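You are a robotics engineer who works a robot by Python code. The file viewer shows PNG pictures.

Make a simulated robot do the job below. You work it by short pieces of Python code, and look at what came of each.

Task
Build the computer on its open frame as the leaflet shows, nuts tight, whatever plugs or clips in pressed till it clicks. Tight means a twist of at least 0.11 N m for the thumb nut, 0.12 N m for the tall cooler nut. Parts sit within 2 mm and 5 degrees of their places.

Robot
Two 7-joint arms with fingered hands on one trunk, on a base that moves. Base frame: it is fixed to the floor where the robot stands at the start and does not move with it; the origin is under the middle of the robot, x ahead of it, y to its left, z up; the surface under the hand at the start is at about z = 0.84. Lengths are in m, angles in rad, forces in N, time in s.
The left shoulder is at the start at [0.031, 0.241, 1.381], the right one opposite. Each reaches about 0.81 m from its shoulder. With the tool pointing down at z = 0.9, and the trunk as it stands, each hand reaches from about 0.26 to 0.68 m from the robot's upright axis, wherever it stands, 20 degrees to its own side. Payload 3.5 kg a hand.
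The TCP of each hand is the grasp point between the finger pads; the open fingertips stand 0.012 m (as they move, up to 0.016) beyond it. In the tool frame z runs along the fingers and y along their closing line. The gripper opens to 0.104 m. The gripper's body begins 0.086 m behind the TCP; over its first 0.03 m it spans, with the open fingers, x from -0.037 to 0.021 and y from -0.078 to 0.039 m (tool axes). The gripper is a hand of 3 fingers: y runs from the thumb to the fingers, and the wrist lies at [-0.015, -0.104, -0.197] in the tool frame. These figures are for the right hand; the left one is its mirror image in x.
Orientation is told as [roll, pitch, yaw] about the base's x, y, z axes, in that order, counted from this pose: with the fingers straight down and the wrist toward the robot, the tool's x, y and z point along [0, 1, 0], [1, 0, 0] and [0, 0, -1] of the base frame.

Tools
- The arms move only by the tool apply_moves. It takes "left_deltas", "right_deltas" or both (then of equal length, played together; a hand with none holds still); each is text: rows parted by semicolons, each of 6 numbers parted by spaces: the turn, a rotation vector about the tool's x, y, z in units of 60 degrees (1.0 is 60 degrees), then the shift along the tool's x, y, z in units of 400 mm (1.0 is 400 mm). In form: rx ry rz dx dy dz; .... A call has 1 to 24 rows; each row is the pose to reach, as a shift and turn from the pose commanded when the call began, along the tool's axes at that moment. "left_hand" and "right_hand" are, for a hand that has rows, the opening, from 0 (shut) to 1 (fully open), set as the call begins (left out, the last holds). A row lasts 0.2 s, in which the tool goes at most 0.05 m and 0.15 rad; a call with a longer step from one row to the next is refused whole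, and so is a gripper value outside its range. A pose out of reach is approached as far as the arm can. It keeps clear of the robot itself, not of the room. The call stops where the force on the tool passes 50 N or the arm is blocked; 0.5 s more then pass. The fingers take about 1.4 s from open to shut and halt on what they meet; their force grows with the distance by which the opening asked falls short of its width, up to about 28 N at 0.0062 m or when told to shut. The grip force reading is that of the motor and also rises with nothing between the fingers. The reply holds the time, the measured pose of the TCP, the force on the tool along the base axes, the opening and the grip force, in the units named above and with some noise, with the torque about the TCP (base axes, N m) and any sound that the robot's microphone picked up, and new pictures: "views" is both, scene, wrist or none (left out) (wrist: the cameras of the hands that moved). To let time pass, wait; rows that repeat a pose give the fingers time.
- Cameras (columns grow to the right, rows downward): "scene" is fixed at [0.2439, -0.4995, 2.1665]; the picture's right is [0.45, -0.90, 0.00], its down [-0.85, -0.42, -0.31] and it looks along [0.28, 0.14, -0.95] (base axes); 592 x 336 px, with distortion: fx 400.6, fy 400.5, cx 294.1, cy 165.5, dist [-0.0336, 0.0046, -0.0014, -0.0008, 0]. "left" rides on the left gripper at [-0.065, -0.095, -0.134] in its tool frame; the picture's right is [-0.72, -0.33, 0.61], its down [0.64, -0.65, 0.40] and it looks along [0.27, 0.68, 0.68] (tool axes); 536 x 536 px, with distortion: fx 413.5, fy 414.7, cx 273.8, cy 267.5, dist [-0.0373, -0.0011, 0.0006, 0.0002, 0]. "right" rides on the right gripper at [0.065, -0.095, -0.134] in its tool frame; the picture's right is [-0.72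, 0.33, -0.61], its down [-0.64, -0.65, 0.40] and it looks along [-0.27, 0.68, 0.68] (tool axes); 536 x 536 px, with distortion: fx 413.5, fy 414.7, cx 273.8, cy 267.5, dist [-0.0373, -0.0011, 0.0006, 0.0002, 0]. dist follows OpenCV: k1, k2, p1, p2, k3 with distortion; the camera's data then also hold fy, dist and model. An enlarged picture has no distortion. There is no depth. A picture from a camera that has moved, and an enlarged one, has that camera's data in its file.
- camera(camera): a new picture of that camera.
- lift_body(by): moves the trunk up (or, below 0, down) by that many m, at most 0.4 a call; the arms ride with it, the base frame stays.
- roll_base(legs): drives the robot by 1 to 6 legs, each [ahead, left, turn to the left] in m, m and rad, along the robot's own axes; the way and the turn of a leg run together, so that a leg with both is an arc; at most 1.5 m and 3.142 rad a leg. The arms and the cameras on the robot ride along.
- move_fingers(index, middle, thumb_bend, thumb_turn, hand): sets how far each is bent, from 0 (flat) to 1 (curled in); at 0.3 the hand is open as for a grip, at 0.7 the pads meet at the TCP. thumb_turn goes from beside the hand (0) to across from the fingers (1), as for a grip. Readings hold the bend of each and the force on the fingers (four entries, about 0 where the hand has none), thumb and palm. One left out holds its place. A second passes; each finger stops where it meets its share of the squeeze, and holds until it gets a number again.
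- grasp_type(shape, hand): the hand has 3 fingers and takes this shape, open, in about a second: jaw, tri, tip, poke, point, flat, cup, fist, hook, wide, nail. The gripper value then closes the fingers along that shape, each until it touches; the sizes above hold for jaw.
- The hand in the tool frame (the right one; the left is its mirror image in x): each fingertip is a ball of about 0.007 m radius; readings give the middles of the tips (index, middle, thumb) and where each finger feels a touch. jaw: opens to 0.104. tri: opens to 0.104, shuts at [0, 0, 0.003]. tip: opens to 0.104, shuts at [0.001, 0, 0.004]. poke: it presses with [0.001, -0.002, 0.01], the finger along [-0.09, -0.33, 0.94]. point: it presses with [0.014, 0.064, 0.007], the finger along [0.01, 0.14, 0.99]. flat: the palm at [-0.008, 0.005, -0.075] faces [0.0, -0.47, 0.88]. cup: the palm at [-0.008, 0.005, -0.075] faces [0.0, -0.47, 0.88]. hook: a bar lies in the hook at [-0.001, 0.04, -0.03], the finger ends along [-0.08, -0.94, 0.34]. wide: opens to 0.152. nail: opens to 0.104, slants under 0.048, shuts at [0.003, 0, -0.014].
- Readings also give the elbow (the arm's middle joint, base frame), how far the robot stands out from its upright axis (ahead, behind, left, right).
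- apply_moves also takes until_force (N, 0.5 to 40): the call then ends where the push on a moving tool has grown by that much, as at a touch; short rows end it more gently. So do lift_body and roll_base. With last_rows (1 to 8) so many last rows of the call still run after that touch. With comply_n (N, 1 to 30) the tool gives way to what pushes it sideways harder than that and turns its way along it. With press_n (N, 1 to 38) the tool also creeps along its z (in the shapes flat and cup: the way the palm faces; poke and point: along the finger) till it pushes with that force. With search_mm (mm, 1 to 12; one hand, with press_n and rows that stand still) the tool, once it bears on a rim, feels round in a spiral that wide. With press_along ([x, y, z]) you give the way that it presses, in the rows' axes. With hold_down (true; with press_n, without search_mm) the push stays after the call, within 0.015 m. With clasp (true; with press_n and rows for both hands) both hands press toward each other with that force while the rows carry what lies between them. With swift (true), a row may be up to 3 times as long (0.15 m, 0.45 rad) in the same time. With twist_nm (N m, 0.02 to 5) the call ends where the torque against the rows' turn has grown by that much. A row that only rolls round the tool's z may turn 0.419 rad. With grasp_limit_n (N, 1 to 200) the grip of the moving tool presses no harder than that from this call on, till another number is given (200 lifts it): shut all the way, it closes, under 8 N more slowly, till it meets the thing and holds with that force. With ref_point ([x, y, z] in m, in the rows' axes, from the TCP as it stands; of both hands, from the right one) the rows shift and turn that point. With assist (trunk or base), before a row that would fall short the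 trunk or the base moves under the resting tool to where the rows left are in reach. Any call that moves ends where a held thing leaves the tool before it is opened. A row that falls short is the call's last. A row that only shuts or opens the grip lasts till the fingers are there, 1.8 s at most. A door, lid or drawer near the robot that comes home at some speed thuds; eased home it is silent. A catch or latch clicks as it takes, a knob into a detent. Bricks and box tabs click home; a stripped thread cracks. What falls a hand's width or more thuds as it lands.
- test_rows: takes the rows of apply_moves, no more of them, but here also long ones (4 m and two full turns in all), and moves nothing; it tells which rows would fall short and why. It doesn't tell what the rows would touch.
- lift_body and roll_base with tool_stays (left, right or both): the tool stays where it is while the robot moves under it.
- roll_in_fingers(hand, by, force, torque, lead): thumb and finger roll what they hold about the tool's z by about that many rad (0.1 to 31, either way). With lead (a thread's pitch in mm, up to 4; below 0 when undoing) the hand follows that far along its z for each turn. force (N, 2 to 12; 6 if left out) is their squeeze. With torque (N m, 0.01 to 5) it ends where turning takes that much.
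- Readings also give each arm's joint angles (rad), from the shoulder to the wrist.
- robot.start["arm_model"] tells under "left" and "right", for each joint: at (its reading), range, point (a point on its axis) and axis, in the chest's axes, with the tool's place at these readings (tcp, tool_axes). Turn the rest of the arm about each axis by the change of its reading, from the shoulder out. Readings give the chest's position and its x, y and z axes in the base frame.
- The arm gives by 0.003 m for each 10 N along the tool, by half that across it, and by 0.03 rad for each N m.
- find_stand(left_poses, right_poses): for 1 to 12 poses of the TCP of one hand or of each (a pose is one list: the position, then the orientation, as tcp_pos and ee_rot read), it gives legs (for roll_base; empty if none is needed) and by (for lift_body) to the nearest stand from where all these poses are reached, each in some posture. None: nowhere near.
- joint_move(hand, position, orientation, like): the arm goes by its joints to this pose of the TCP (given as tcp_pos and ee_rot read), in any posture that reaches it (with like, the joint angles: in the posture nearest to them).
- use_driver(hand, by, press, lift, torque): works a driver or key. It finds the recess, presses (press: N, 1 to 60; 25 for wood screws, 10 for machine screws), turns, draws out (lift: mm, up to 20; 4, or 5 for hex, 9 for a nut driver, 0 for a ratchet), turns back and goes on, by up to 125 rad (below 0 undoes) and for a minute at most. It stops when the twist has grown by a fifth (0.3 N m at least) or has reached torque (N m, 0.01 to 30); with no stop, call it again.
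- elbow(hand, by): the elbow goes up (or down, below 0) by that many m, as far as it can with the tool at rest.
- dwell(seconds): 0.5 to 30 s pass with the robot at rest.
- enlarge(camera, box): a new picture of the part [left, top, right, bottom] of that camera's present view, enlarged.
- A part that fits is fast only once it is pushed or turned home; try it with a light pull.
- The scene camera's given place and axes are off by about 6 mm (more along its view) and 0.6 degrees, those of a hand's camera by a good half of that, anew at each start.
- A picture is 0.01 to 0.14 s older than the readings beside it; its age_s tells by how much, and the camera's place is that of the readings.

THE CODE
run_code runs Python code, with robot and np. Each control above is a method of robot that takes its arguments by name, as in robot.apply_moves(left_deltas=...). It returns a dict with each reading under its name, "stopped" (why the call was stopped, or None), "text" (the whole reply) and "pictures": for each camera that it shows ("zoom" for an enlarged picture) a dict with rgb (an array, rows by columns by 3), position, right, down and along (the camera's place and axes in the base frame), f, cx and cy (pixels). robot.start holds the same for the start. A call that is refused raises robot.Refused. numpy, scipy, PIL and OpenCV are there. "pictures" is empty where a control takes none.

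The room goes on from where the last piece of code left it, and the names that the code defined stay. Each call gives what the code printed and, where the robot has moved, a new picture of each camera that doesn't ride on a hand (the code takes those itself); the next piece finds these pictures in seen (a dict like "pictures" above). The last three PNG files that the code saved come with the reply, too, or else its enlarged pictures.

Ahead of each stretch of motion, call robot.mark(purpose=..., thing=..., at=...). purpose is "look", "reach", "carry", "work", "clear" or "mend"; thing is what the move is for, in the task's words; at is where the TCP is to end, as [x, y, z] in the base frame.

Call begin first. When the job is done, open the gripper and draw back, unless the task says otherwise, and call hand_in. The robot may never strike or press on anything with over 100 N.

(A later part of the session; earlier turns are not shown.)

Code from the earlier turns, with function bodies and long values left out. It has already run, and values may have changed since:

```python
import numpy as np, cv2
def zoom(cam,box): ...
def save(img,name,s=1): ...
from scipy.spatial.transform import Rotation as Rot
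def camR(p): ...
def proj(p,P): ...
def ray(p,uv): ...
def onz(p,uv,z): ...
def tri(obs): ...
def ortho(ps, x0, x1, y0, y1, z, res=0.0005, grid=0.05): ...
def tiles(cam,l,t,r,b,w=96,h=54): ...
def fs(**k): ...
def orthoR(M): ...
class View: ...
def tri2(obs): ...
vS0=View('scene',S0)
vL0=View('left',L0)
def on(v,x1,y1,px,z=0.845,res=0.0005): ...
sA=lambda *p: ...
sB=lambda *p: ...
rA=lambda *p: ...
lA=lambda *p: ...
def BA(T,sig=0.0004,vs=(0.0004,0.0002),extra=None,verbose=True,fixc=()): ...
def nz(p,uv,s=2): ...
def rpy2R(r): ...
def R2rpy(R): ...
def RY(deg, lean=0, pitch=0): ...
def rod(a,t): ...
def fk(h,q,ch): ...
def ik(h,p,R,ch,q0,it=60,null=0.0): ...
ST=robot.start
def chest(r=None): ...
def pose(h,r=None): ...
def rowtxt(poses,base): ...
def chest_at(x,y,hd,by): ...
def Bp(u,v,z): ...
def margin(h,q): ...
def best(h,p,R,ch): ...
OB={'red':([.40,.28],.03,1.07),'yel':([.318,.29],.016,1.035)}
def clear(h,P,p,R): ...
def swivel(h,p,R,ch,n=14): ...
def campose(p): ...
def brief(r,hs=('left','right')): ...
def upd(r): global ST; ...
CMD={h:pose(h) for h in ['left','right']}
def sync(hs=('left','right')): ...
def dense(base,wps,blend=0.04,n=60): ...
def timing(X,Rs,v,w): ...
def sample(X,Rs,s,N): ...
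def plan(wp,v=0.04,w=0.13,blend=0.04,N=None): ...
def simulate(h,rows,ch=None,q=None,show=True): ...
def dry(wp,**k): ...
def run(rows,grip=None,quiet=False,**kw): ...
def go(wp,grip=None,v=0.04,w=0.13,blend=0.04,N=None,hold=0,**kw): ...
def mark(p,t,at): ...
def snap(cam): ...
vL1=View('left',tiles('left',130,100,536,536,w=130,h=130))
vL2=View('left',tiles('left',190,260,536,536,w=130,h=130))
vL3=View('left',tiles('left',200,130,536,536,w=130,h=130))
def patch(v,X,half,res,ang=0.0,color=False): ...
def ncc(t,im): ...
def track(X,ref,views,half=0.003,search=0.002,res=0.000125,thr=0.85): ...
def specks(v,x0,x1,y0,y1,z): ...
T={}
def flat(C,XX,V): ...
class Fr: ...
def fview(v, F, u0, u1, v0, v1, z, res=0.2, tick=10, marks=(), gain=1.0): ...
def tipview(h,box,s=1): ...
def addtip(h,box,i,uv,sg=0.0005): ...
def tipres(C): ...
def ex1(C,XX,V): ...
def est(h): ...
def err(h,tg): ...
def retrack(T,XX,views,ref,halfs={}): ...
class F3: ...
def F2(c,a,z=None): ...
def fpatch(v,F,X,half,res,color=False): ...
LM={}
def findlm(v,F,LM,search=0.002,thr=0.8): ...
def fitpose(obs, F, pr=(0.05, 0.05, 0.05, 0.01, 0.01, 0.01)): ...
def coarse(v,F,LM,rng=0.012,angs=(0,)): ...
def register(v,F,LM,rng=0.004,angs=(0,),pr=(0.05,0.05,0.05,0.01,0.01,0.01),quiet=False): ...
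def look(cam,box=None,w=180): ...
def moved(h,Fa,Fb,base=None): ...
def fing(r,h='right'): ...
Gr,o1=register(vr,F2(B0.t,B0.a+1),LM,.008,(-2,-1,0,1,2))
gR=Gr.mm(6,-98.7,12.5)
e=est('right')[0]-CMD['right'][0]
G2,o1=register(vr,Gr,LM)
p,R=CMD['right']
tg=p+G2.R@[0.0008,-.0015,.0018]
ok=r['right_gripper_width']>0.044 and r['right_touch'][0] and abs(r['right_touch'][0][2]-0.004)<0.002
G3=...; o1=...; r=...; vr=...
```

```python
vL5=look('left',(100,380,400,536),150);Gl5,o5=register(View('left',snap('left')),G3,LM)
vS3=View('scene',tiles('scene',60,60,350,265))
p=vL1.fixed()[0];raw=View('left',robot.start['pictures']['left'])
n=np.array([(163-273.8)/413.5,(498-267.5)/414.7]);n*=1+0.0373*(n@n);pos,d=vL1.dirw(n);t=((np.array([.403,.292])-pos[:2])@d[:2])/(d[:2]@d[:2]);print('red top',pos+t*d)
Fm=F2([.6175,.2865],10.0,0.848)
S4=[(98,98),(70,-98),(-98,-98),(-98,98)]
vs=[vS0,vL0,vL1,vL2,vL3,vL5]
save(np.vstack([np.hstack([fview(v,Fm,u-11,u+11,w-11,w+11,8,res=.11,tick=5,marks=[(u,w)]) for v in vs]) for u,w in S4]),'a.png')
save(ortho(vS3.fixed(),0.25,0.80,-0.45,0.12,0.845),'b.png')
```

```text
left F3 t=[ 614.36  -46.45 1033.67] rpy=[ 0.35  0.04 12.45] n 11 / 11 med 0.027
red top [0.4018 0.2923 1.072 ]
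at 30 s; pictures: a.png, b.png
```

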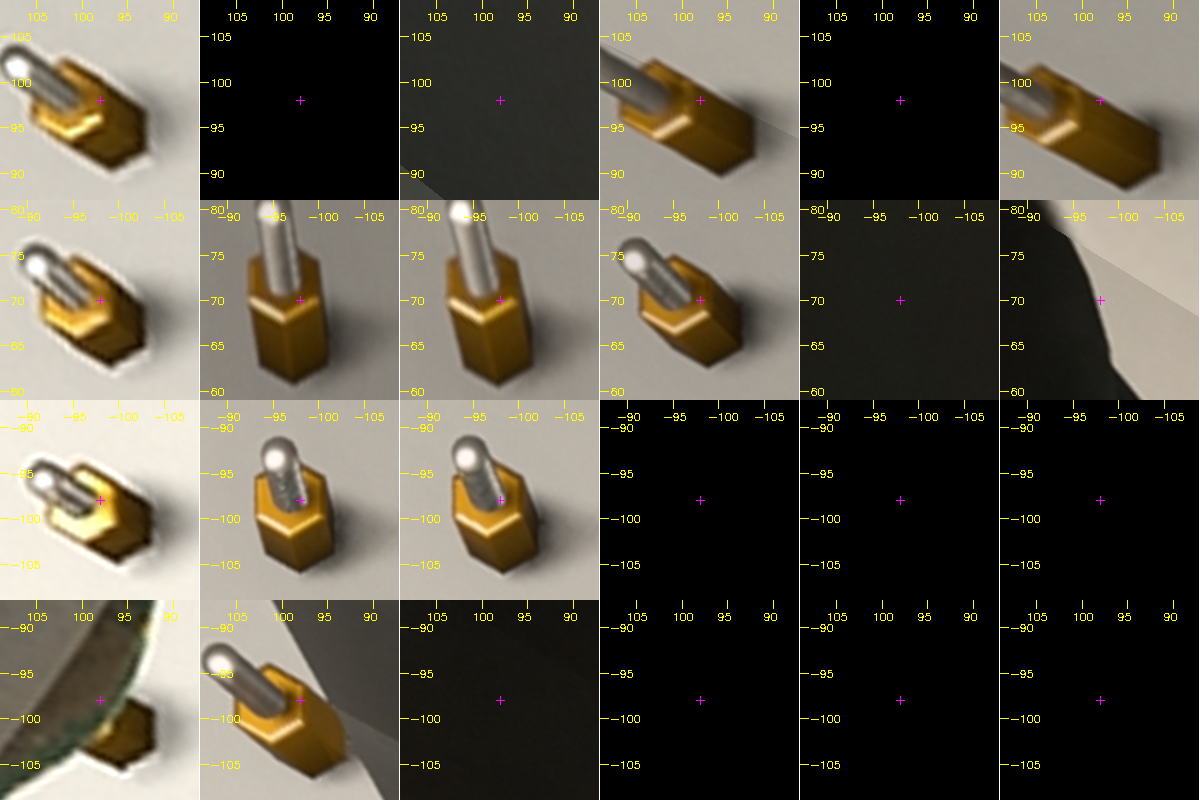

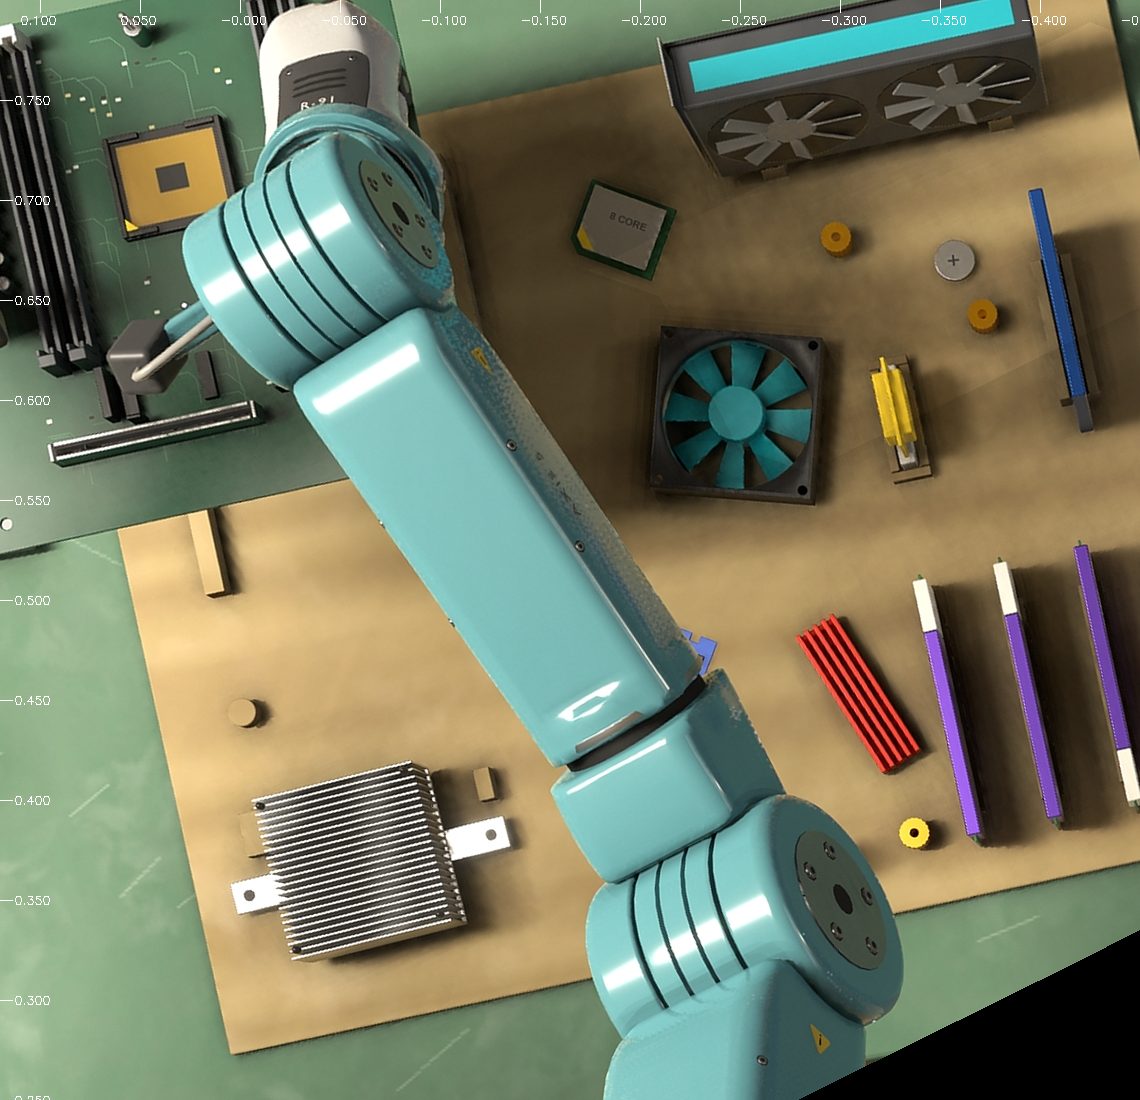

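```python
def cell(v,F,u,w,z,px,res=.11,half=11): return (v,v.nrm(F.mm(u+half-px[1]*res,w+half-px[0]*res,z)))
T['tTR']=[cell(v,Fm,70,-98,8,px) for v,px in [(vS0,(36,66)),(vL0,(69,12)),(vL1,(61,11)),(vL2,(33,61))]]
T['tBR']=[cell(v,Fm,-98,-98,8,px) for v,px in [(vS0,(43,80)),(vL0,(75,59)),(vL1,(66,57))]]
for k in ['tTR','tBR']: x,e=tri2(T[k]);print(k,Fm.inv(x)*1e3,e*1e3)
vs=[vS0,vL0,vL1,vL2,vL3,vL5]
save(np.vstack([np.hstack([fview(v,Fm,u-5,u+5,w-3,w+7,19,res=.05,tick=2,marks=[(u,w+2)]) for v in vs]) for u,w in S4]),'a.png')
save(np.hstack([fview(v,Fm,-70,80,-175,-120,14,res=.2) for v in (vS0,vL0,vL1,vL2)]),'b.png')
```

```text
tTR [ 68.6718 -96.3228  19.6539] [0.1756 0.1249 0.0385 0.1063]
tBR [-98.9855 -96.6749  18.4687] [0.0462 0.0157 0.0607]
at 30 s; pictures: a.png, b.png
```

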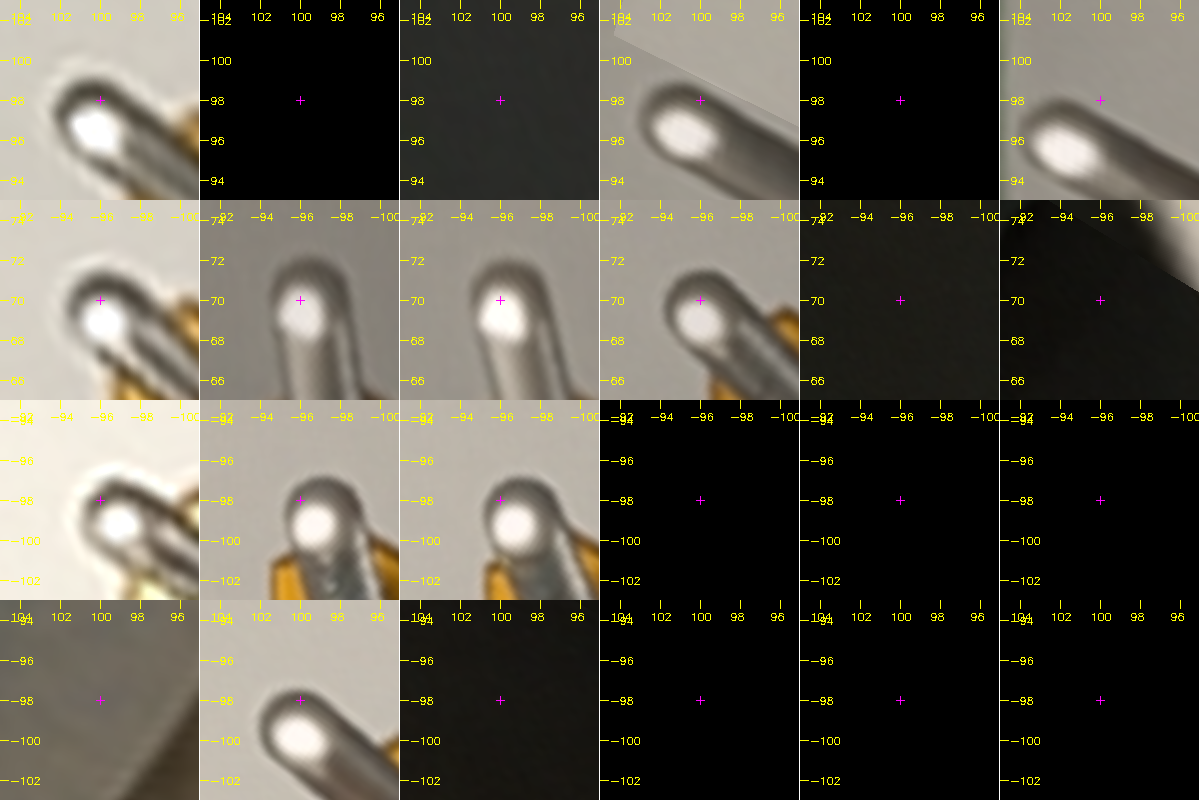

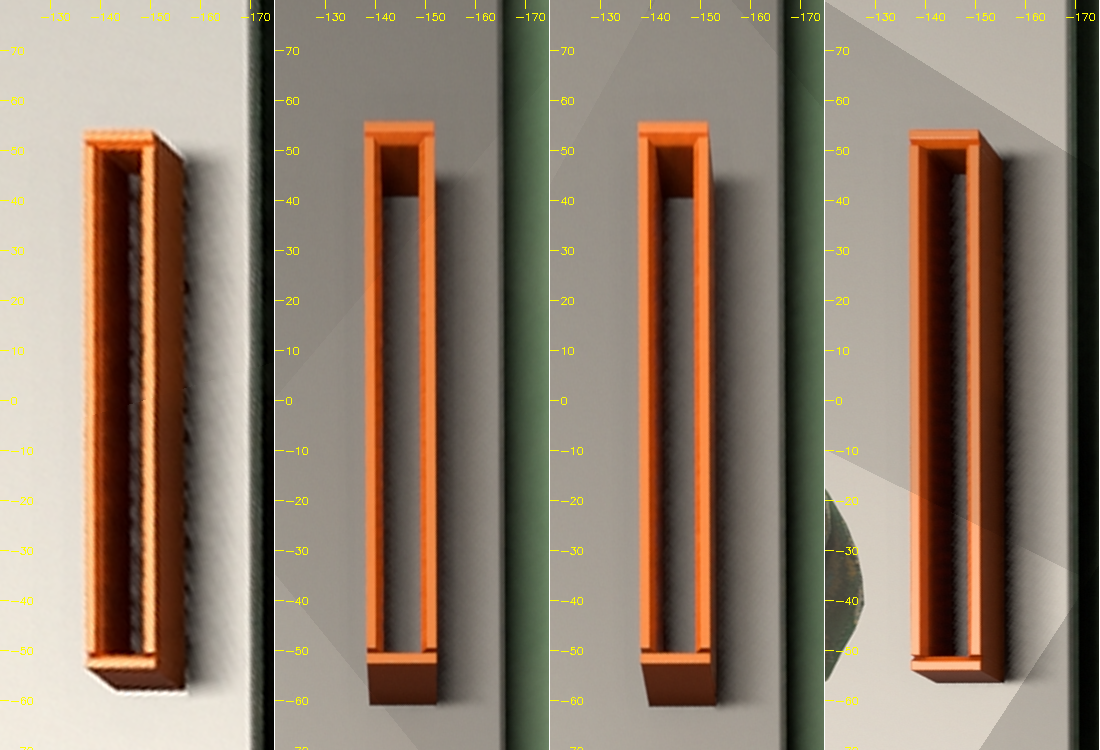

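```python
Fm=F2(Fm.mm(-0.9,1.86,0),10.19);print(Fm)
OB['red']=([.403,.292],.03,1.075)
fT=np.array([np.cos(.185),np.sin(.185),0]);lT=np.array([-fT[1],fT[0],0]);Z=np.array([0,0,1.])
Gc=F2((G3.t+Gl5.t)/2,(G3.a+Gl5.a)/2)
tgt=Fm.t-0.287*lT-0.037*fT;tgt[2]=1.095
Gt=F2(tgt,Fm.a);print(Gc,Gt)
wp={h:[moved(h,Gc,Gt)] for h in CMD};dry(wp,v=0.02)
ch=chest();ch2=(ch[0]+0.287*lT,ch[1])
def chest_now(x,y,hd,by):
    Rz=Rot.from_euler('z',hd).as_matrix();return np.array([x,y,1.382+by])+Rz@[0.012-0.2*by,0,0],Rz@Rot.from_euler('y',0.03-0.53*by).as_matrix()
b=np.array([.0177,-.0953,0])+0.287*lT
for h in CMD:
    q=simulate(h,plan(wp,v=.02)[h],show=False)
    for by,z,df in [(0,1.095,-.037),(-.1,.995,-.037),(-.18,.915,-.037),(-.18,.90,0),(-.18,.86,0)]:
        G=F2(Fm.t+df*fT,Fm.a,z);q=simulate(h,[moved(h,Gc,G)],chest_now(b[0],b[1],.185,by),q)
```

```text
F3 t=[616.29 288.18 848.  ] rpy=[ 0.    0.   10.19]
F3 t=[ 613.97  -46.21 1034.34] rpy=[ 0.    0.   12.42] F3 t=[ 632.71   -0.73 1095.  ] rpy=[ 0.    0.   10.19]
left rows 6 err 0.0001 margin 0.23 clear 0.175 red row 2 elbow [0.2762 0.1477 1.2405] q [ 1.02 -0.12 -0.4   0.97  0.03 -1.34  0.39]
right rows 6 err 0.0001 margin 0.40 clear 0.275 tab row 0 elbow [ 0.3366 -0.273   1.2053] q [ 0.89  0.   -0.4   1.24  0.08 -1.44  0.4 ]
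every row is in reach
left rows 1 err 0.0000 margin 0.28 clear 0.167 red row 0 elbow [0.2224 0.4301 1.2444] q [ 1.04 -0.13 -0.4   0.94  0.03 -1.33  0.4 ]
left rows 1 err 0.0001 margin 0.29 clear 0.084 red row 0 elbow [0.2305 0.4367 1.1227] q [ 1.01 -0.11 -0.4   1.11  0.02 -1.41  0.4 ]
left rows 1 err 0.0000 margin 0.30 clear 0.013 bask row 0 elbow [0.2372 0.441  1.0282] q [ 1.   -0.1  -0.41  1.22  0.   -1.47  0.41]
left rows 1 err 0.0000 margin 0.27 clear 0.039 bask row 0 elbow [0.256  0.435  1.0593] q [ 1.12 -0.13 -0.39  0.92  0.02 -1.29  0.4 ]
left rows 1 err 0.0001 margin 0.27 clear 0.014 bask row 0 elbow [0.2506 0.4328 1.0495] q [ 1.08 -0.13 -0.4   0.84  0.01 -1.18  0.41]
right rows 1 err 0.0000 margin 0.41 clear 0.163 red row 0 elbow [0.2821 0.0108 1.2068] q [ 0.9   0.01 -0.4   1.23  0.09 -1.44  0.39]
right rows 1 err 0.0000 margin 0.42 clear 0.083 red row 0 elbow [0.2917 0.0083 1.0909] q [ 0.89  0.02 -0.4   1.36  0.07 -1.5   0.4 ]
right rows 1 err 0.0000 margin 0.43 clear 0.058 red row 0 elbow [0.2993 0.0069 0.9996] q [ 0.89  0.03 -0.4   1.45  0.07 -1.55  0.41]
right rows 1 err 0.0001 margin 0.40 clear 0.088 red row 0 elbow [0.3141 0.0183 1.0208] q [ 0.98  0.   -0.4   1.21  0.07 -1.4   0.39]
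right rows 1 err 0.0000 margin 0.40 clear 0.088 red row 0 elbow [0.3053 0.0172 1.0093] q [ 0.93  0.   -0.41  1.15  0.06 -1.3   0.4 ]
at 30 s; pictures: scene
```

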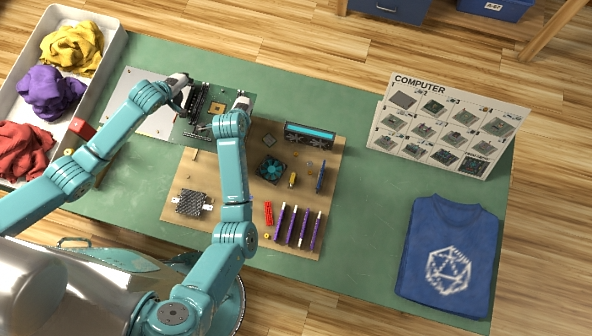

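```python
mark('carry','motherboard',Fm.mm(6,-98.5,24))
r=go(wp,v=0.02);fing(r);fing(r,'left')
if r['right_gripper_width']>0.044 and not r['stopped'] and r['left_elbow'][2]>1.19:
    r=upd(robot.roll_base(legs=[[0,0.287,0]]));brief(r);fing(r);print(r['robot x, y, heading'],r['chest position'])
    for h in CMD: CMD[h]=est(h)
save(np.hstack([snap('left')['rgb'],snap('right')['rgb']]),'a.png')
```

```text
t 32.1 stopped None {}
  left [0.6431 0.0972 1.1175] [ 0.2  0.  10. ] F [0.5, -2.2, -3.5] T [-0.01, -0.05, 0.09] w 0.0748 g 25.6 el [0.2773, 0.1725, 1.2502]
  right [ 0.6555 -0.0976  1.1127] [-0.1 -0.2 10.1] F [0.2, 1.4, -2.2] T [0.01, 0.0, 0.01] w 0.0463 g 18.4 el [0.3511, -0.2958, 1.2184]
    [0.53, 1.0, 0.54, 1.0] [[0.001, 0.0293, 0.0037], [-0.0082, -0.0036, -0.0589], [0.0, -0.033, 0.0031]] [17.3, 0.1, 0.1, 0.0, 17.8, 0.1] [[0.0017, 0.0251, 0.0044], None, [0.0002, -0.0279, 0.0027]]
    [0.42, 0.41, 0.43, 0.98] [[-0.0058, 0.0439, 0.0037], [0.0114, 0.0438, 0.0038], [-0.0007, -0.0458, 0.0021]] [16.2, 8.1, 0.0, 0.0, 23.9, 0.0] [[-0.0062, 0.0405, 0.0037], [0.011, 0.0397, 0.0041], [-0.0012, -0.0401, 0.0024]]
t 34.5 stopped None {}
  left [0.588  0.3846 1.1175] [ 0.3  0.  10.4] F [1.3, -2.1, -3.5] T [-0.01, -0.03, 0.13] w 0.074 g 26.6 el [0.223, 0.4596, 1.249]
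  right [0.6014 0.1885 1.1125] [-0.1 -0.1 10.4] F [-2.1, 1.8, -2.0] T [-0.01, 0.0, 0.03] w 0.0463 g 18.1 el [0.2968, -0.0088, 1.2175]
    [0.53, 1.0, 0.54, 1.0] [[0.001, 0.0293, 0.0037], [-0.0082, -0.0036, -0.0589], [0.0, -0.033, 0.0031]] [17.3, 0.0, 0.0, 0.0, 17.9, 0.0] [[0.0004, 0.0254, 0.0044], None, [0.0, -0.0278, 0.0031]]
[-0.0308, 0.1863, 0.194] [-0.0227, 0.1887, 1.3816]
at 34 s; pictures: scene, a.png
```

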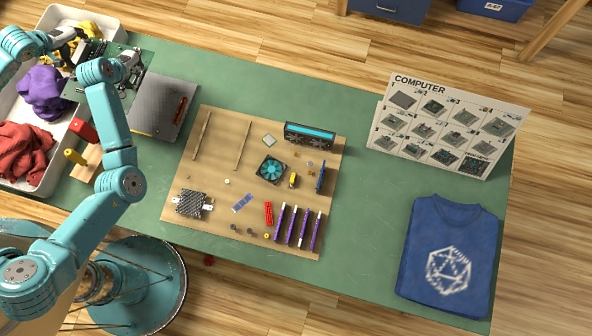

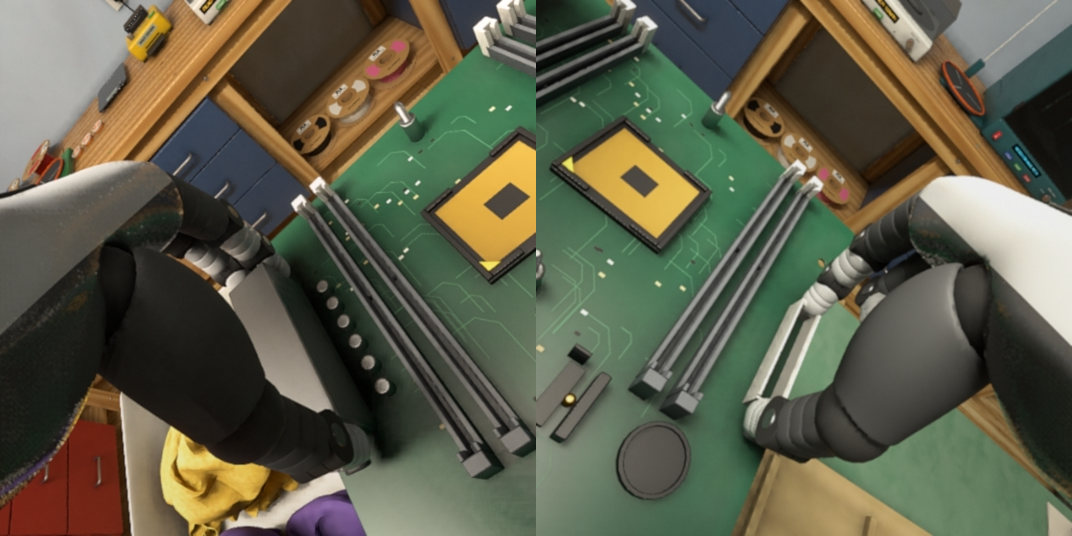

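```python
vS4=View('scene',tiles('scene',60,60,350,265))
save(ortho(vS4.fixed(),0.27,0.82,-0.52,0.10,0.85),'a.png')
save(zoom('scene',[160,230,256,290]),'b.png')
vr=View('right',snap('right'));G4,o1=register(vr,F2(Gt.t+.287*lT,10.4),LM,.008,(-1,0,1))
print(Fm.inv(G4.t)*1e3)
```

```text
right F3 t=[ 576.87  286.44 1097.43] rpy=[-0.47 -0.24 10.94] n 15 / 16 med 0.032
[-39.1063   5.2678 249.4286]
at 34 s; pictures: a.png, b.png
```

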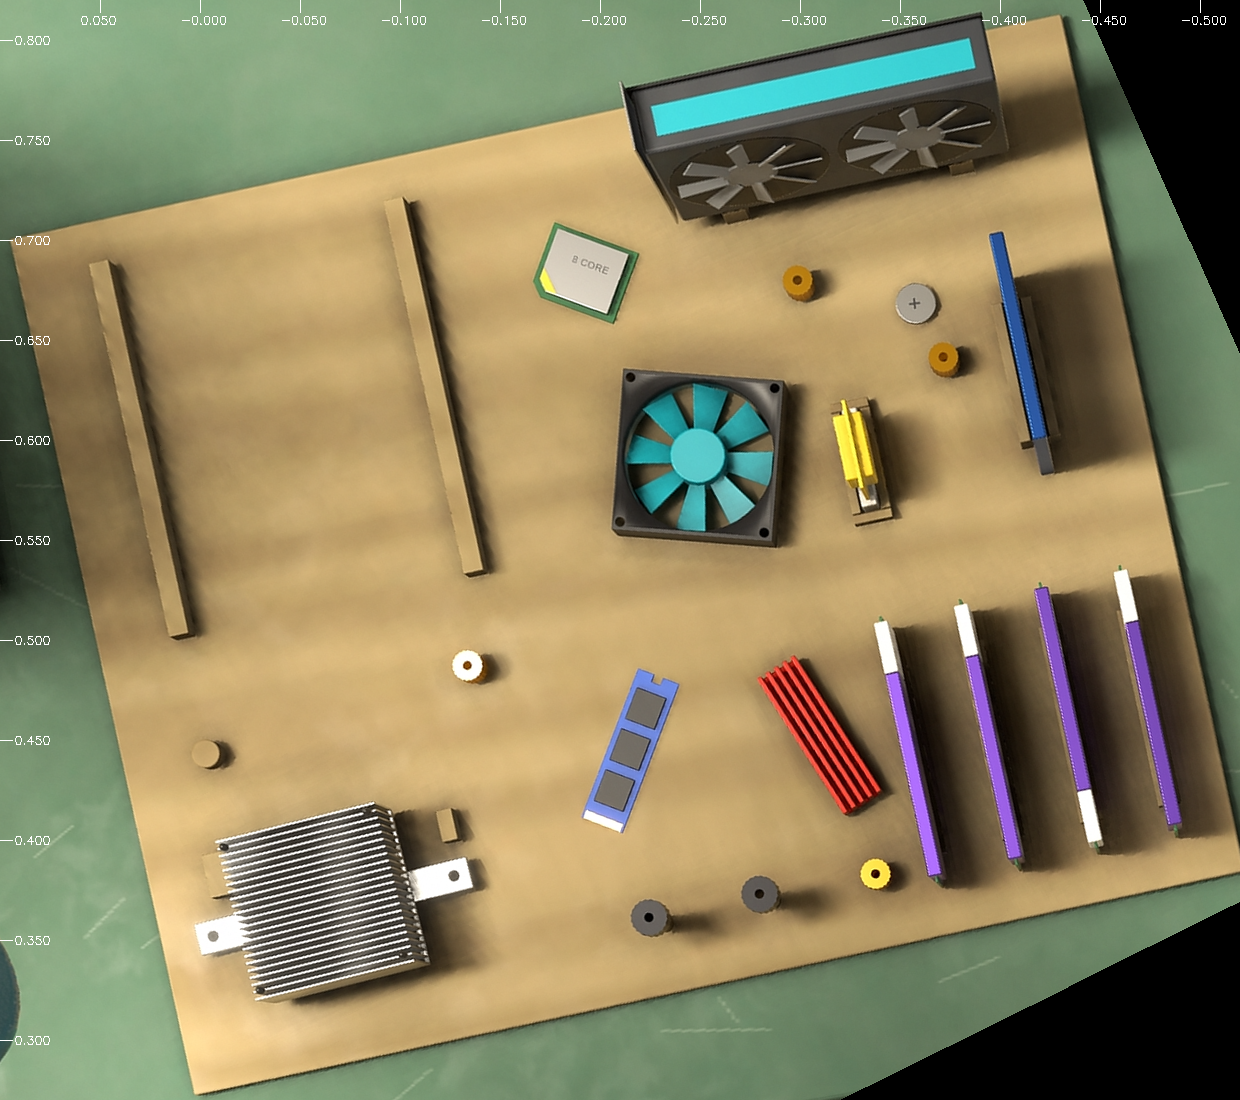

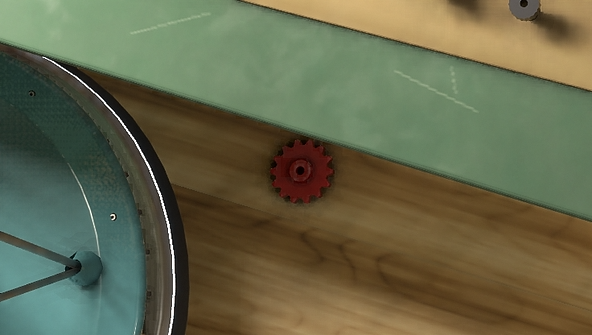

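```python
pz=zoom('scene',[160,230,256,290]);vz=View('scene',pz)
print('gear',vz.onz(nz(pz,(301,171),1),0.01),vz.onz(nz(pz,(334,171),1),0.01))
for uv in [(100,75),(160,150),(187,260),(180,330)]: print([np.round(vz.onz(nz(pz,uv,1),z)[:2]-[-.033,.187],3).tolist() for z in (0.03,.1,.2)])
mark('carry','motherboard',Fm.mm(6,-98.5,24))
r=upd(robot.lift_body(by=-0.16));brief(r);fing(r);print(r['chest position'],r['left_joint angles'])
for h in CMD: CMD[h]=est(h)
vr=look('right');G4,o1=register(vr,F2(G4.t-.16*Z,G4.a),LM,.008,(-1,0,1));vl=look('left');G5,o2=register(vl,G4,LM)
print(Fm.inv(G4.t)*1e3,Fm.inv(G5.t)*1e3)
save(np.hstack([snap('left')['rgb'],snap('right')['rgb']]),'a.png');save(zoom('scene',[0,20,240,200]),'b.png',2)
```

```text
gear [ 0.2162 -0.0239  0.01  ] [ 0.2301 -0.052   0.01  ]
[[0.242, 0.002], [0.244, -0.021], [0.246, -0.053]]
[[0.207, -0.086], [0.21, -0.106], [0.214, -0.134]]
[[0.132, -0.161], [0.137, -0.178], [0.145, -0.203]]
[[0.076, -0.187], [0.083, -0.204], [0.093, -0.227]]
t 37.0 stopped None {}
  left [0.5882 0.3832 0.9595] [ 0.2 -0.2 10.7] F [0.8, -0.6, -3.3] T [0.02, -0.04, 0.16] w 0.074 g 26.5 el [0.2308, 0.4464, 1.048]
  right [0.6002 0.1892 0.954 ] [-0.1 -0.2 10.4] F [-1.7, 0.5, -1.1] T [0.0, -0.03, 0.03] w 0.0463 g 17.8 el [0.2964, 0.0086, 1.0234]
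    [0.53, 1.0, 0.54, 1.0] [[0.001, 0.0293, 0.0037], [-0.0082, -0.0036, -0.0589], [0.0, -0.033, 0.0031]] [17.1, 0.1, 0.1, 0.0, 17.8, 0.1] [[0.0009, 0.0252, 0.0042], None, [0.0002, -0.0276, 0.0028]]
[0.0077, 0.1943, 1.2222] [0.998, -0.082, -0.422, 1.222, 0.023, -1.47, 0.422]
right F3 t=[576.62 284.36 938.16] rpy=[-0.45 -0.4  10.77] n 15 / 16 med 0.024
left F3 t=[578.29 285.09 939.32] rpy=[-0.61 -0.17 10.76] n 11 / 11 med 0.013
[-39.7218   3.2583  90.1612] [-37.9469   3.683   91.316 ]
at 37 s; pictures: scene, a.png, b.png
```

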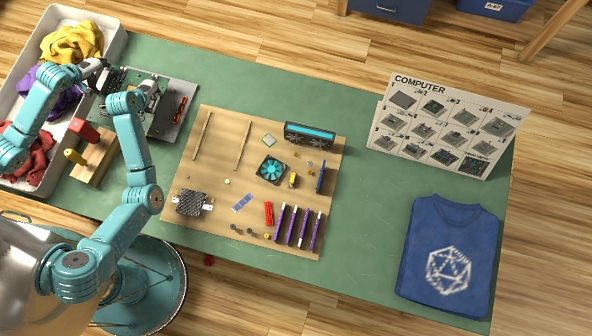

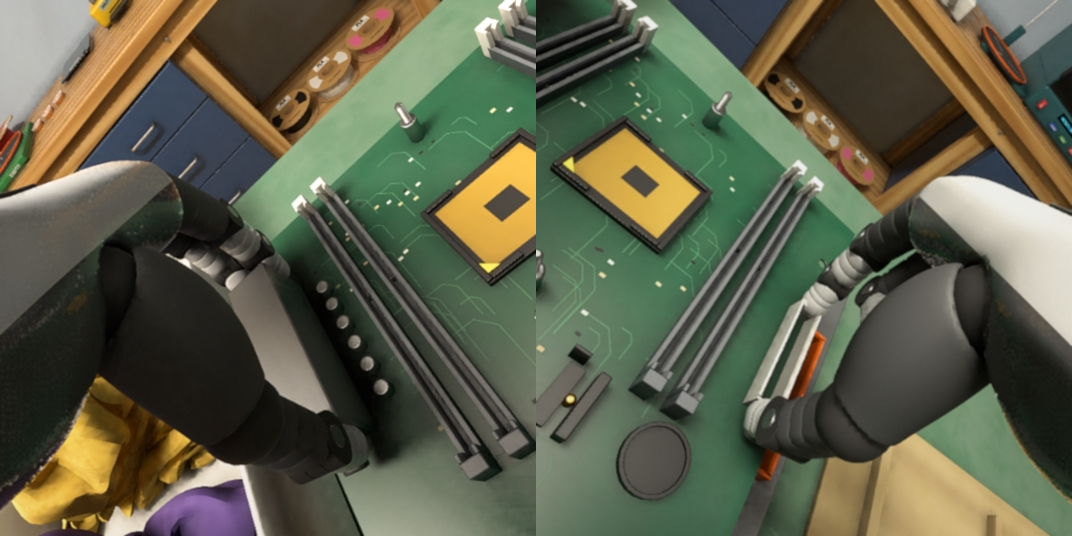

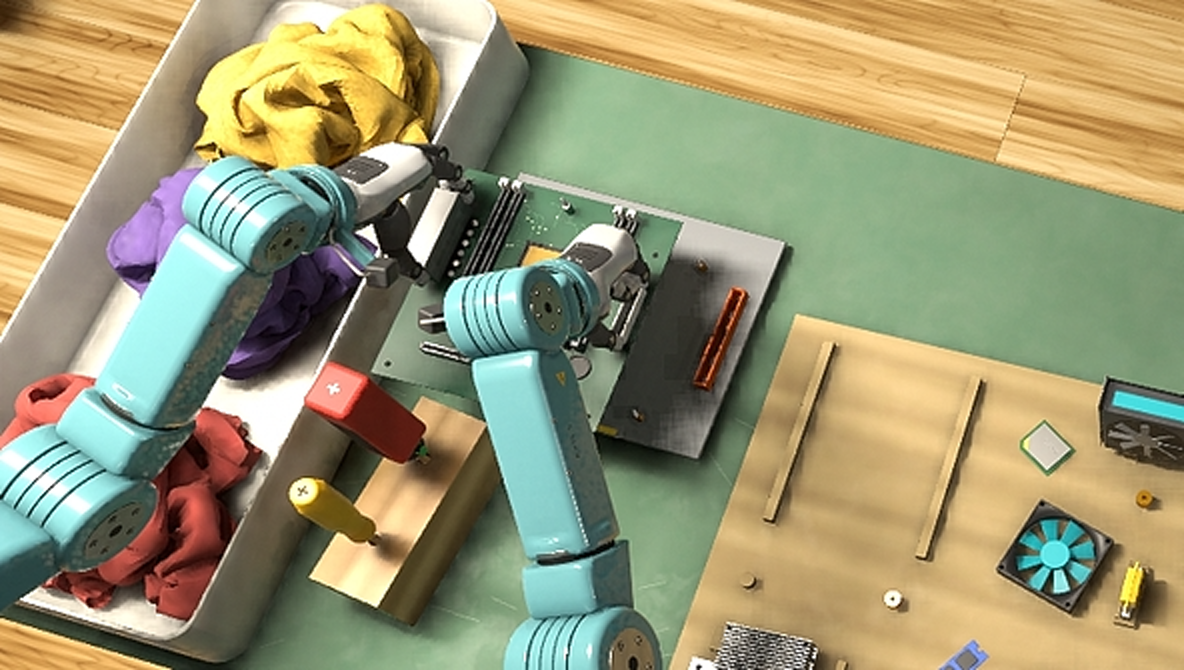

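```python
def avg(*Gs): return F3(np.mean([g.t for g in Gs],0),Rot.from_matrix([g.R for g in Gs]).mean().as_matrix())
Gc=avg(G4,G5);Gt=F2(Fm.t,Fm.a,0.880)
Gmid=F2(Fm.t-.004*fT,Fm.a,0.905)
wp={h:[moved(h,Gc,Gmid),moved(h,Gc,Gt)] for h in CMD};dry(wp,v=.015)
r=go(wp,v=.015,hold=2);fing(r)
def meas(G):
    vr=look('right');A,o1=register(vr,G,LM,.006,(-.5,0,.5));vl=look('left');B,o2=register(vl,A,LM)
    print('in frame',Fm.inv(A.t)*1e3,Fm.inv(B.t)*1e3);return vr,vl,A,B
vr,vl,G4,G5=meas(Gt)
vS5=View('scene',tiles('scene',90,55,205,150,w=80,h=45))
Gs,o3=register(vS5,avg(G4,G5),LM,pr=(.003,.003,.05,.01,.01,.0005))
save(fview(vS5,Fm,-130,130,-180,130,19.3,res=.27,tick=20,marks=[(u,w) for u,w in S4]),'a.png')
save(np.hstack([snap('left')['rgb'],snap('right')['rgb']]),'b.png')
```

```text
left rows 7 err 0.0001 margin 0.26 clear 0.025 bask row 6 elbow [0.2499 0.4317 1.0782] q [ 1.1  -0.14 -0.42  0.78  0.02 -1.15  0.42]
right rows 7 err 0.0000 margin 0.40 clear 0.058 red row 0 elbow [0.3036 0.0176 1.0322] q [ 0.93 -0.   -0.4   1.12  0.06 -1.28  0.4 ]
every row is in reach
t 39.4 stopped None {}
  left [0.629  0.3867 0.9005] [ 0.9  0.1 10.2] F [0.9, 0.9, -2.7] T [0.0, -0.07, 0.19] w 0.074 g 25.7 el [0.2538, 0.4563, 1.0915]
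  right [0.6392 0.1911 0.892 ] [0.2 0.2 9.9] F [-0.9, -1.1, -1.5] T [-0.01, 0.01, -0.03] w 0.0462 g 17.8 el [0.3147, -0.0001, 1.0406]
    [0.53, 1.0, 0.54, 1.0] [[0.0004, 0.0291, 0.0039], [-0.0082, -0.0036, -0.0589], [0.0, -0.033, 0.0031]] [16.8, 0.1, 0.0, 0.0, 18.1, 0.0] [[0.0, 0.025, 0.0037], None, [0.0, -0.0289, 0.0031]]
right F3 t=[615.55 288.05 878.96] rpy=[ 0.25 -0.13 10.49] n 15 / 16 med 0.025
left F3 t=[616.66 288.87 879.98] rpy=[ 0.18  0.04 10.64] n 11 / 11 med 0.015
in frame [-0.7551  0.009  30.9595] [ 0.4892  0.6168 31.9761]
scene F3 t=[615.88 288.95 878.88] rpy=[ 0.17  0.18 10.75] n 10 / 10 med 0.077
at 39 s; pictures: scene, a.png, b.png
```

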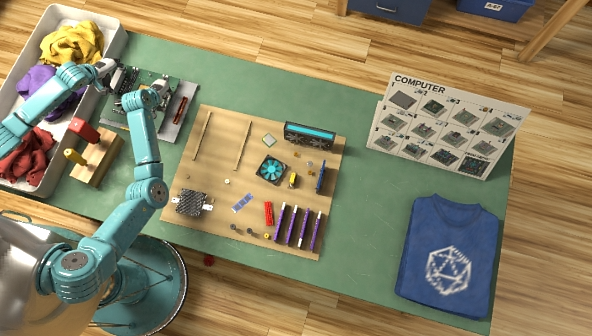

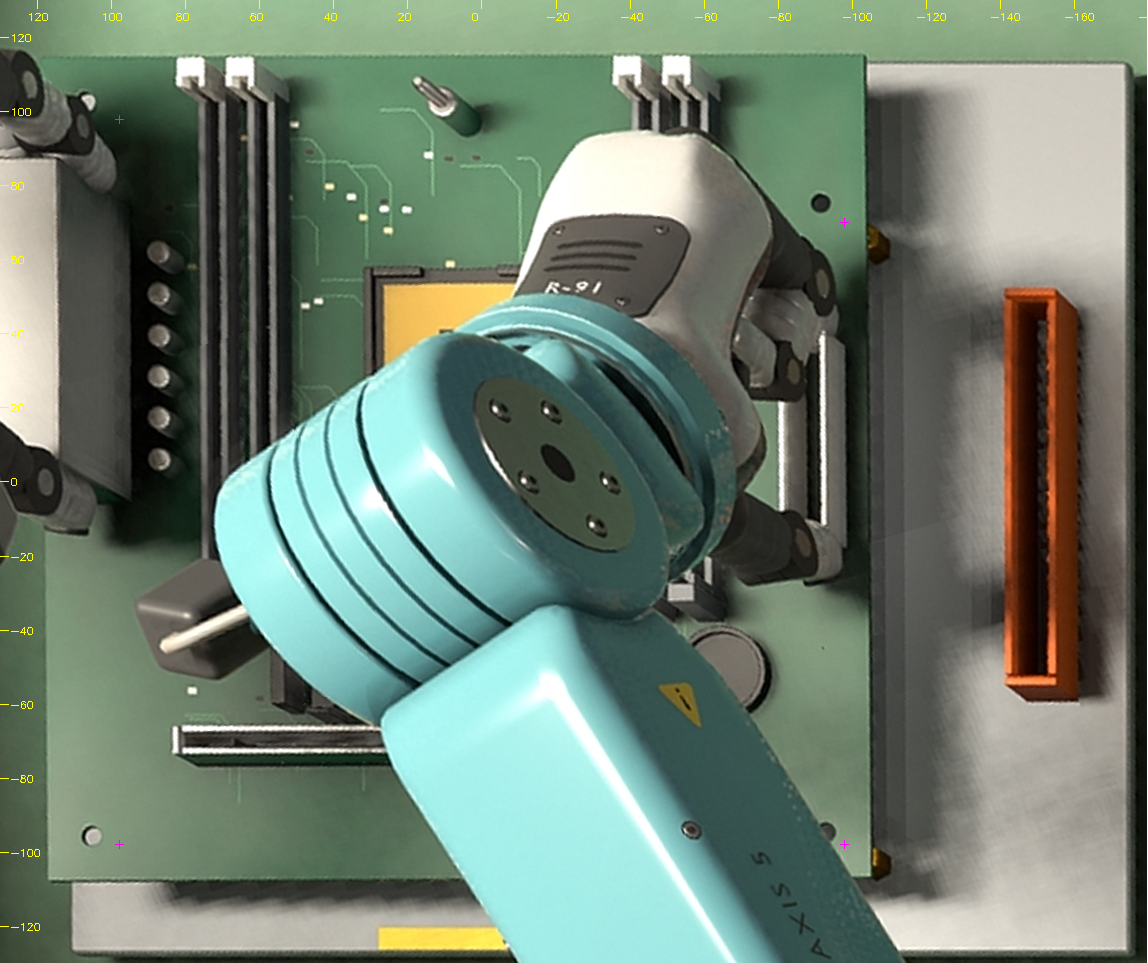

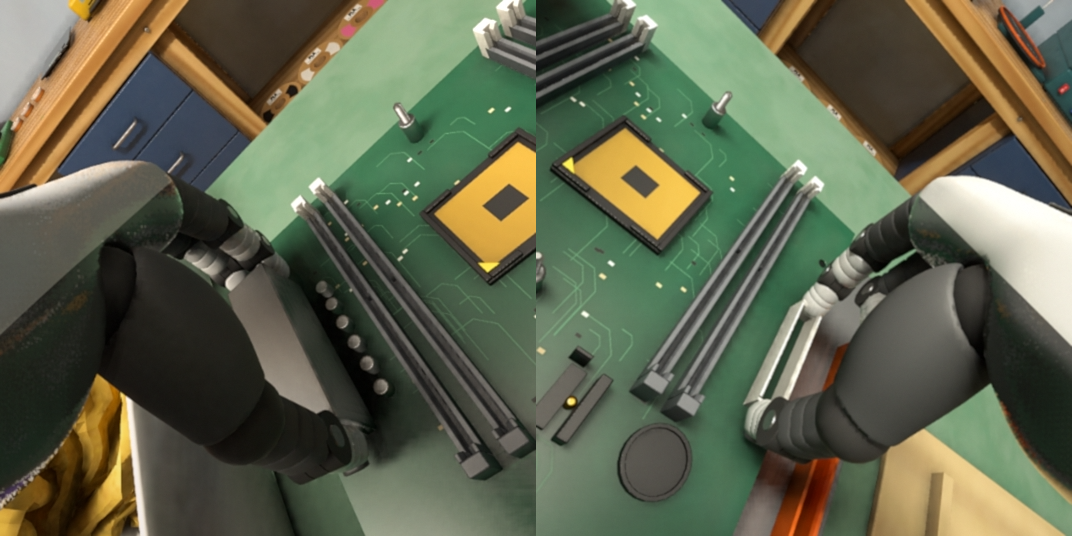

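```python
Gc=avg(G4,G5,Gs);Gc=F3(Gc.t,Rot.from_euler('xyz',[.2,0,10.66],degrees=True).as_matrix());Gt=F2(Fm.t,Fm.a,0.8722)
wp={h:[moved(h,Gc,Gt)] for h in CMD}
r=go(wp,v=.004,hold=2);fing(r)
vr,vl,G4,G5=meas(Gt)
vS5=View('scene',tiles('scene',90,55,205,150,w=80,h=45))
zz=(G4.t[2]+G5.t[2])/2-Fm.t[2]
save(np.hstack([fview(vS5,Fm,u-10,u+10,w-12,w+8,zz*1e3,res=.07,tick=2,marks=[(u,w,2.0)]) for u,w in S4]),'a.png')
print(zz)
```

```text
t 40.4 stopped None {}
  left [0.6305 0.3862 0.8936] [0.6 0.5 9.3] F [0.9, -0.6, -4.1] T [0.01, -0.12, 0.24] w 0.0737 g 26.0 el [0.2574, 0.456, 1.0937]
  right [0.6394 0.1915 0.8863] [0.3 0.2 9.3] F [-0.8, 1.6, -1.8] T [0.0, 0.02, 0.01] w 0.0463 g 18.3 el [0.3132, -0.0006, 1.0412]
    [0.53, 1.0, 0.54, 1.0] [[0.0014, 0.0294, 0.0036], [-0.0082, -0.0036, -0.0589], [0.0, -0.033, 0.0031]] [16.8, 0.0, 0.0, 0.0, 18.1, 0.0] [[0.001, 0.0249, 0.0039], None, [0.0, -0.0297, 0.0033]]
right F3 t=[615.46 288.55 873.  ] rpy=[ 0.03  0.12 10.13] n 15 / 16 med 0.024
left F3 t=[617.42 288.93 873.31] rpy=[ 0.01  0.19 10.12] n 11 / 11 med 0.014
in frame [-0.7509  0.5159 25.0025] [ 1.2433  0.5403 25.3085]
0.025155506522931637
at 40 s; pictures: scene, a.png
```

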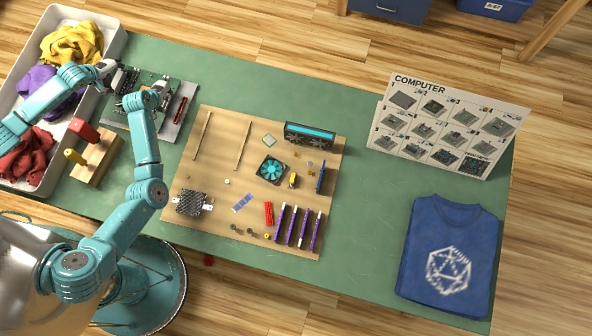

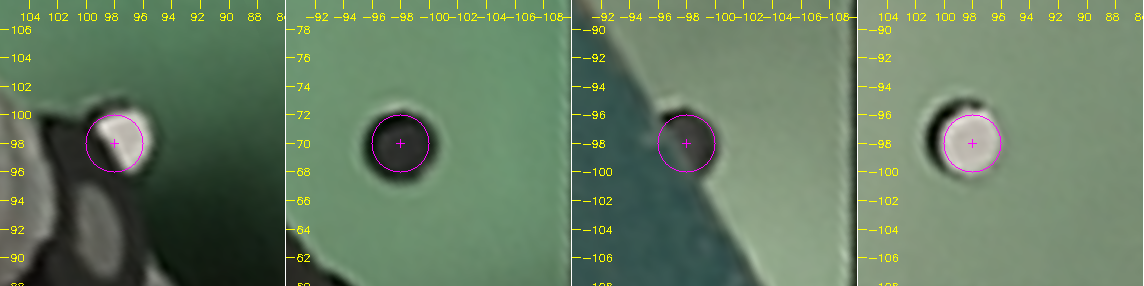

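```python
rows={h:[(CMD[h][0]+[0,-.0002,-d],CMD[h][1]) for d in np.linspace(.002,.018,9)] for h in CMD}
r=run(rows,until_force=6);fing(r)
vr,vl,G4,G5=meas(F2(Fm.t,Fm.a,(r['right_tcp_pos'][2]-.013)))
vS5=View('scene',tiles('scene',90,55,205,150,w=80,h=45))
zz=(G4.t[2]+G5.t[2])/2-Fm.t[2]
save(np.hstack([fview(vS5,Fm,u-10,u+10,w-10,w+10,zz*1e3,res=.07,tick=2,marks=[(u,w)]) for u,w in S4]),'a.png')
```

```text
t 41.7 stopped stopped in row 4 (left hand): the force on the tool changed by as much as was asked; the commanded pose now lies on the row's line, as far along as the tool got {}
  left [0.6305 0.3865 0.8925] [0.7 0.3 9.2] F [2.6, -1.2, -2.5] T [0.02, -0.11, 0.23] w 0.074 g 25.8 el [0.2542, 0.4589, 1.0953]
  right [0.639  0.1909 0.8844] [0.3 0.2 9.3] F [-0.1, 2.4, 0.2] T [0.03, 0.0, 0.02] w 0.0463 g 17.9 el [0.3148, -0.0028, 1.0381]
    [0.53, 1.0, 0.54, 1.0] [[0.0014, 0.0294, 0.0036], [-0.0082, -0.0036, -0.0589], [0.0014, -0.0326, 0.0033]] [17.5, 0.0, 0.0, 0.0, 18.0, 0.1] [[0.0001, 0.0252, 0.004], None, [0.0006, -0.029, 0.003]]
right F3 t=[616.15 288.98 870.65] rpy=[0.16 0.13 9.72] n 15 / 16 med 0.025
left F3 t=[617.81 287.45 872.56] rpy=[-0.07  0.07  9.81] n 11 / 11 med 0.012
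in frame [ 0.0059  0.8137 22.6502] [ 1.3711 -0.9815 24.5566]
at 42 s; pictures: scene, a.png
```

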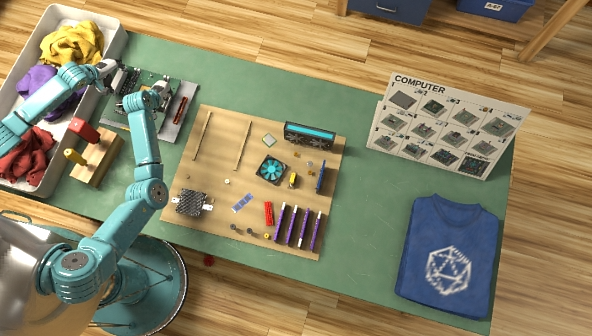

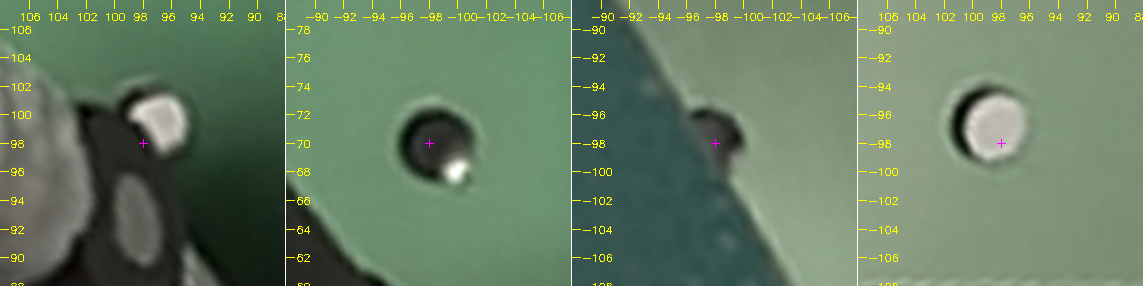

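```python
Gc=F2(Fm.mm(0.75,0,23.6),9.74);Gt=F2(Fm.mm(0,0,24.0),Fm.a)
b={h:moved(h,Gc,Gt) for h in CMD}
rows={h:[b[h],b[h]]+[(b[h][0]+[0,0,-d],b[h][1]) for d in [.001,.002,.003,.004,.0055,.007]] for h in CMD}
r=run(rows,until_force=9);fing(r)
def holes():
    global vr,vl,G4,G5,vS5
    vr,vl,G4,G5=meas(F2(Fm.t,Fm.a,(ST['right_tcp_pos'][2]-.013)))
    vS5=View('scene',tiles('scene',90,55,205,150,w=80,h=45))
    zz=(G4.t[2]+G5.t[2])/2-Fm.t[2]
    save(np.hstack([fview(vS5,Fm,u-10,u+10,w-10,w+10,zz*1e3,res=.07,tick=2,marks=[(u,w)]) for u,w in S4]),'a.png')
holes()
```

```text
t 43.6 stopped None {}
  left [0.6284 0.3857 0.8846] [ 0.7  0.3 10. ] F [0.6, -1.6, -3.1] T [0.0, -0.02, 0.2] w 0.0741 g 26.8 el [0.2533, 0.4566, 1.0882]
  right [0.6394 0.1901 0.8774] [0.3 0.1 9.7] F [-1.1, -1.2, -1.5] T [-0.02, 0.0, -0.02] w 0.0462 g 18.4 el [0.3105, -0.0036, 1.0374]
    [0.53, 1.0, 0.54, 1.0] [[0.0, 0.0284, 0.0036], [-0.0082, -0.0036, -0.0589], [0.0006, -0.033, 0.0032]] [17.3, 0.1, 0.0, 0.0, 18.2, 0.0] [[0.0003, 0.0246, 0.004], None, [0.0, -0.0294, 0.0032]]
right F3 t=[616.64 287.48 863.34] rpy=[-0.29 -0.04 10.16] n 15 / 16 med 0.025
left F3 t=[615.98 286.87 864.3 ] rpy=[-0.27  0.21 10.31] n 11 / 11 med 0.013
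in frame [ 0.2193 -0.7429 15.3425] [-0.5388 -1.2284 16.2985]
at 44 s; pictures: scene, a.png
```

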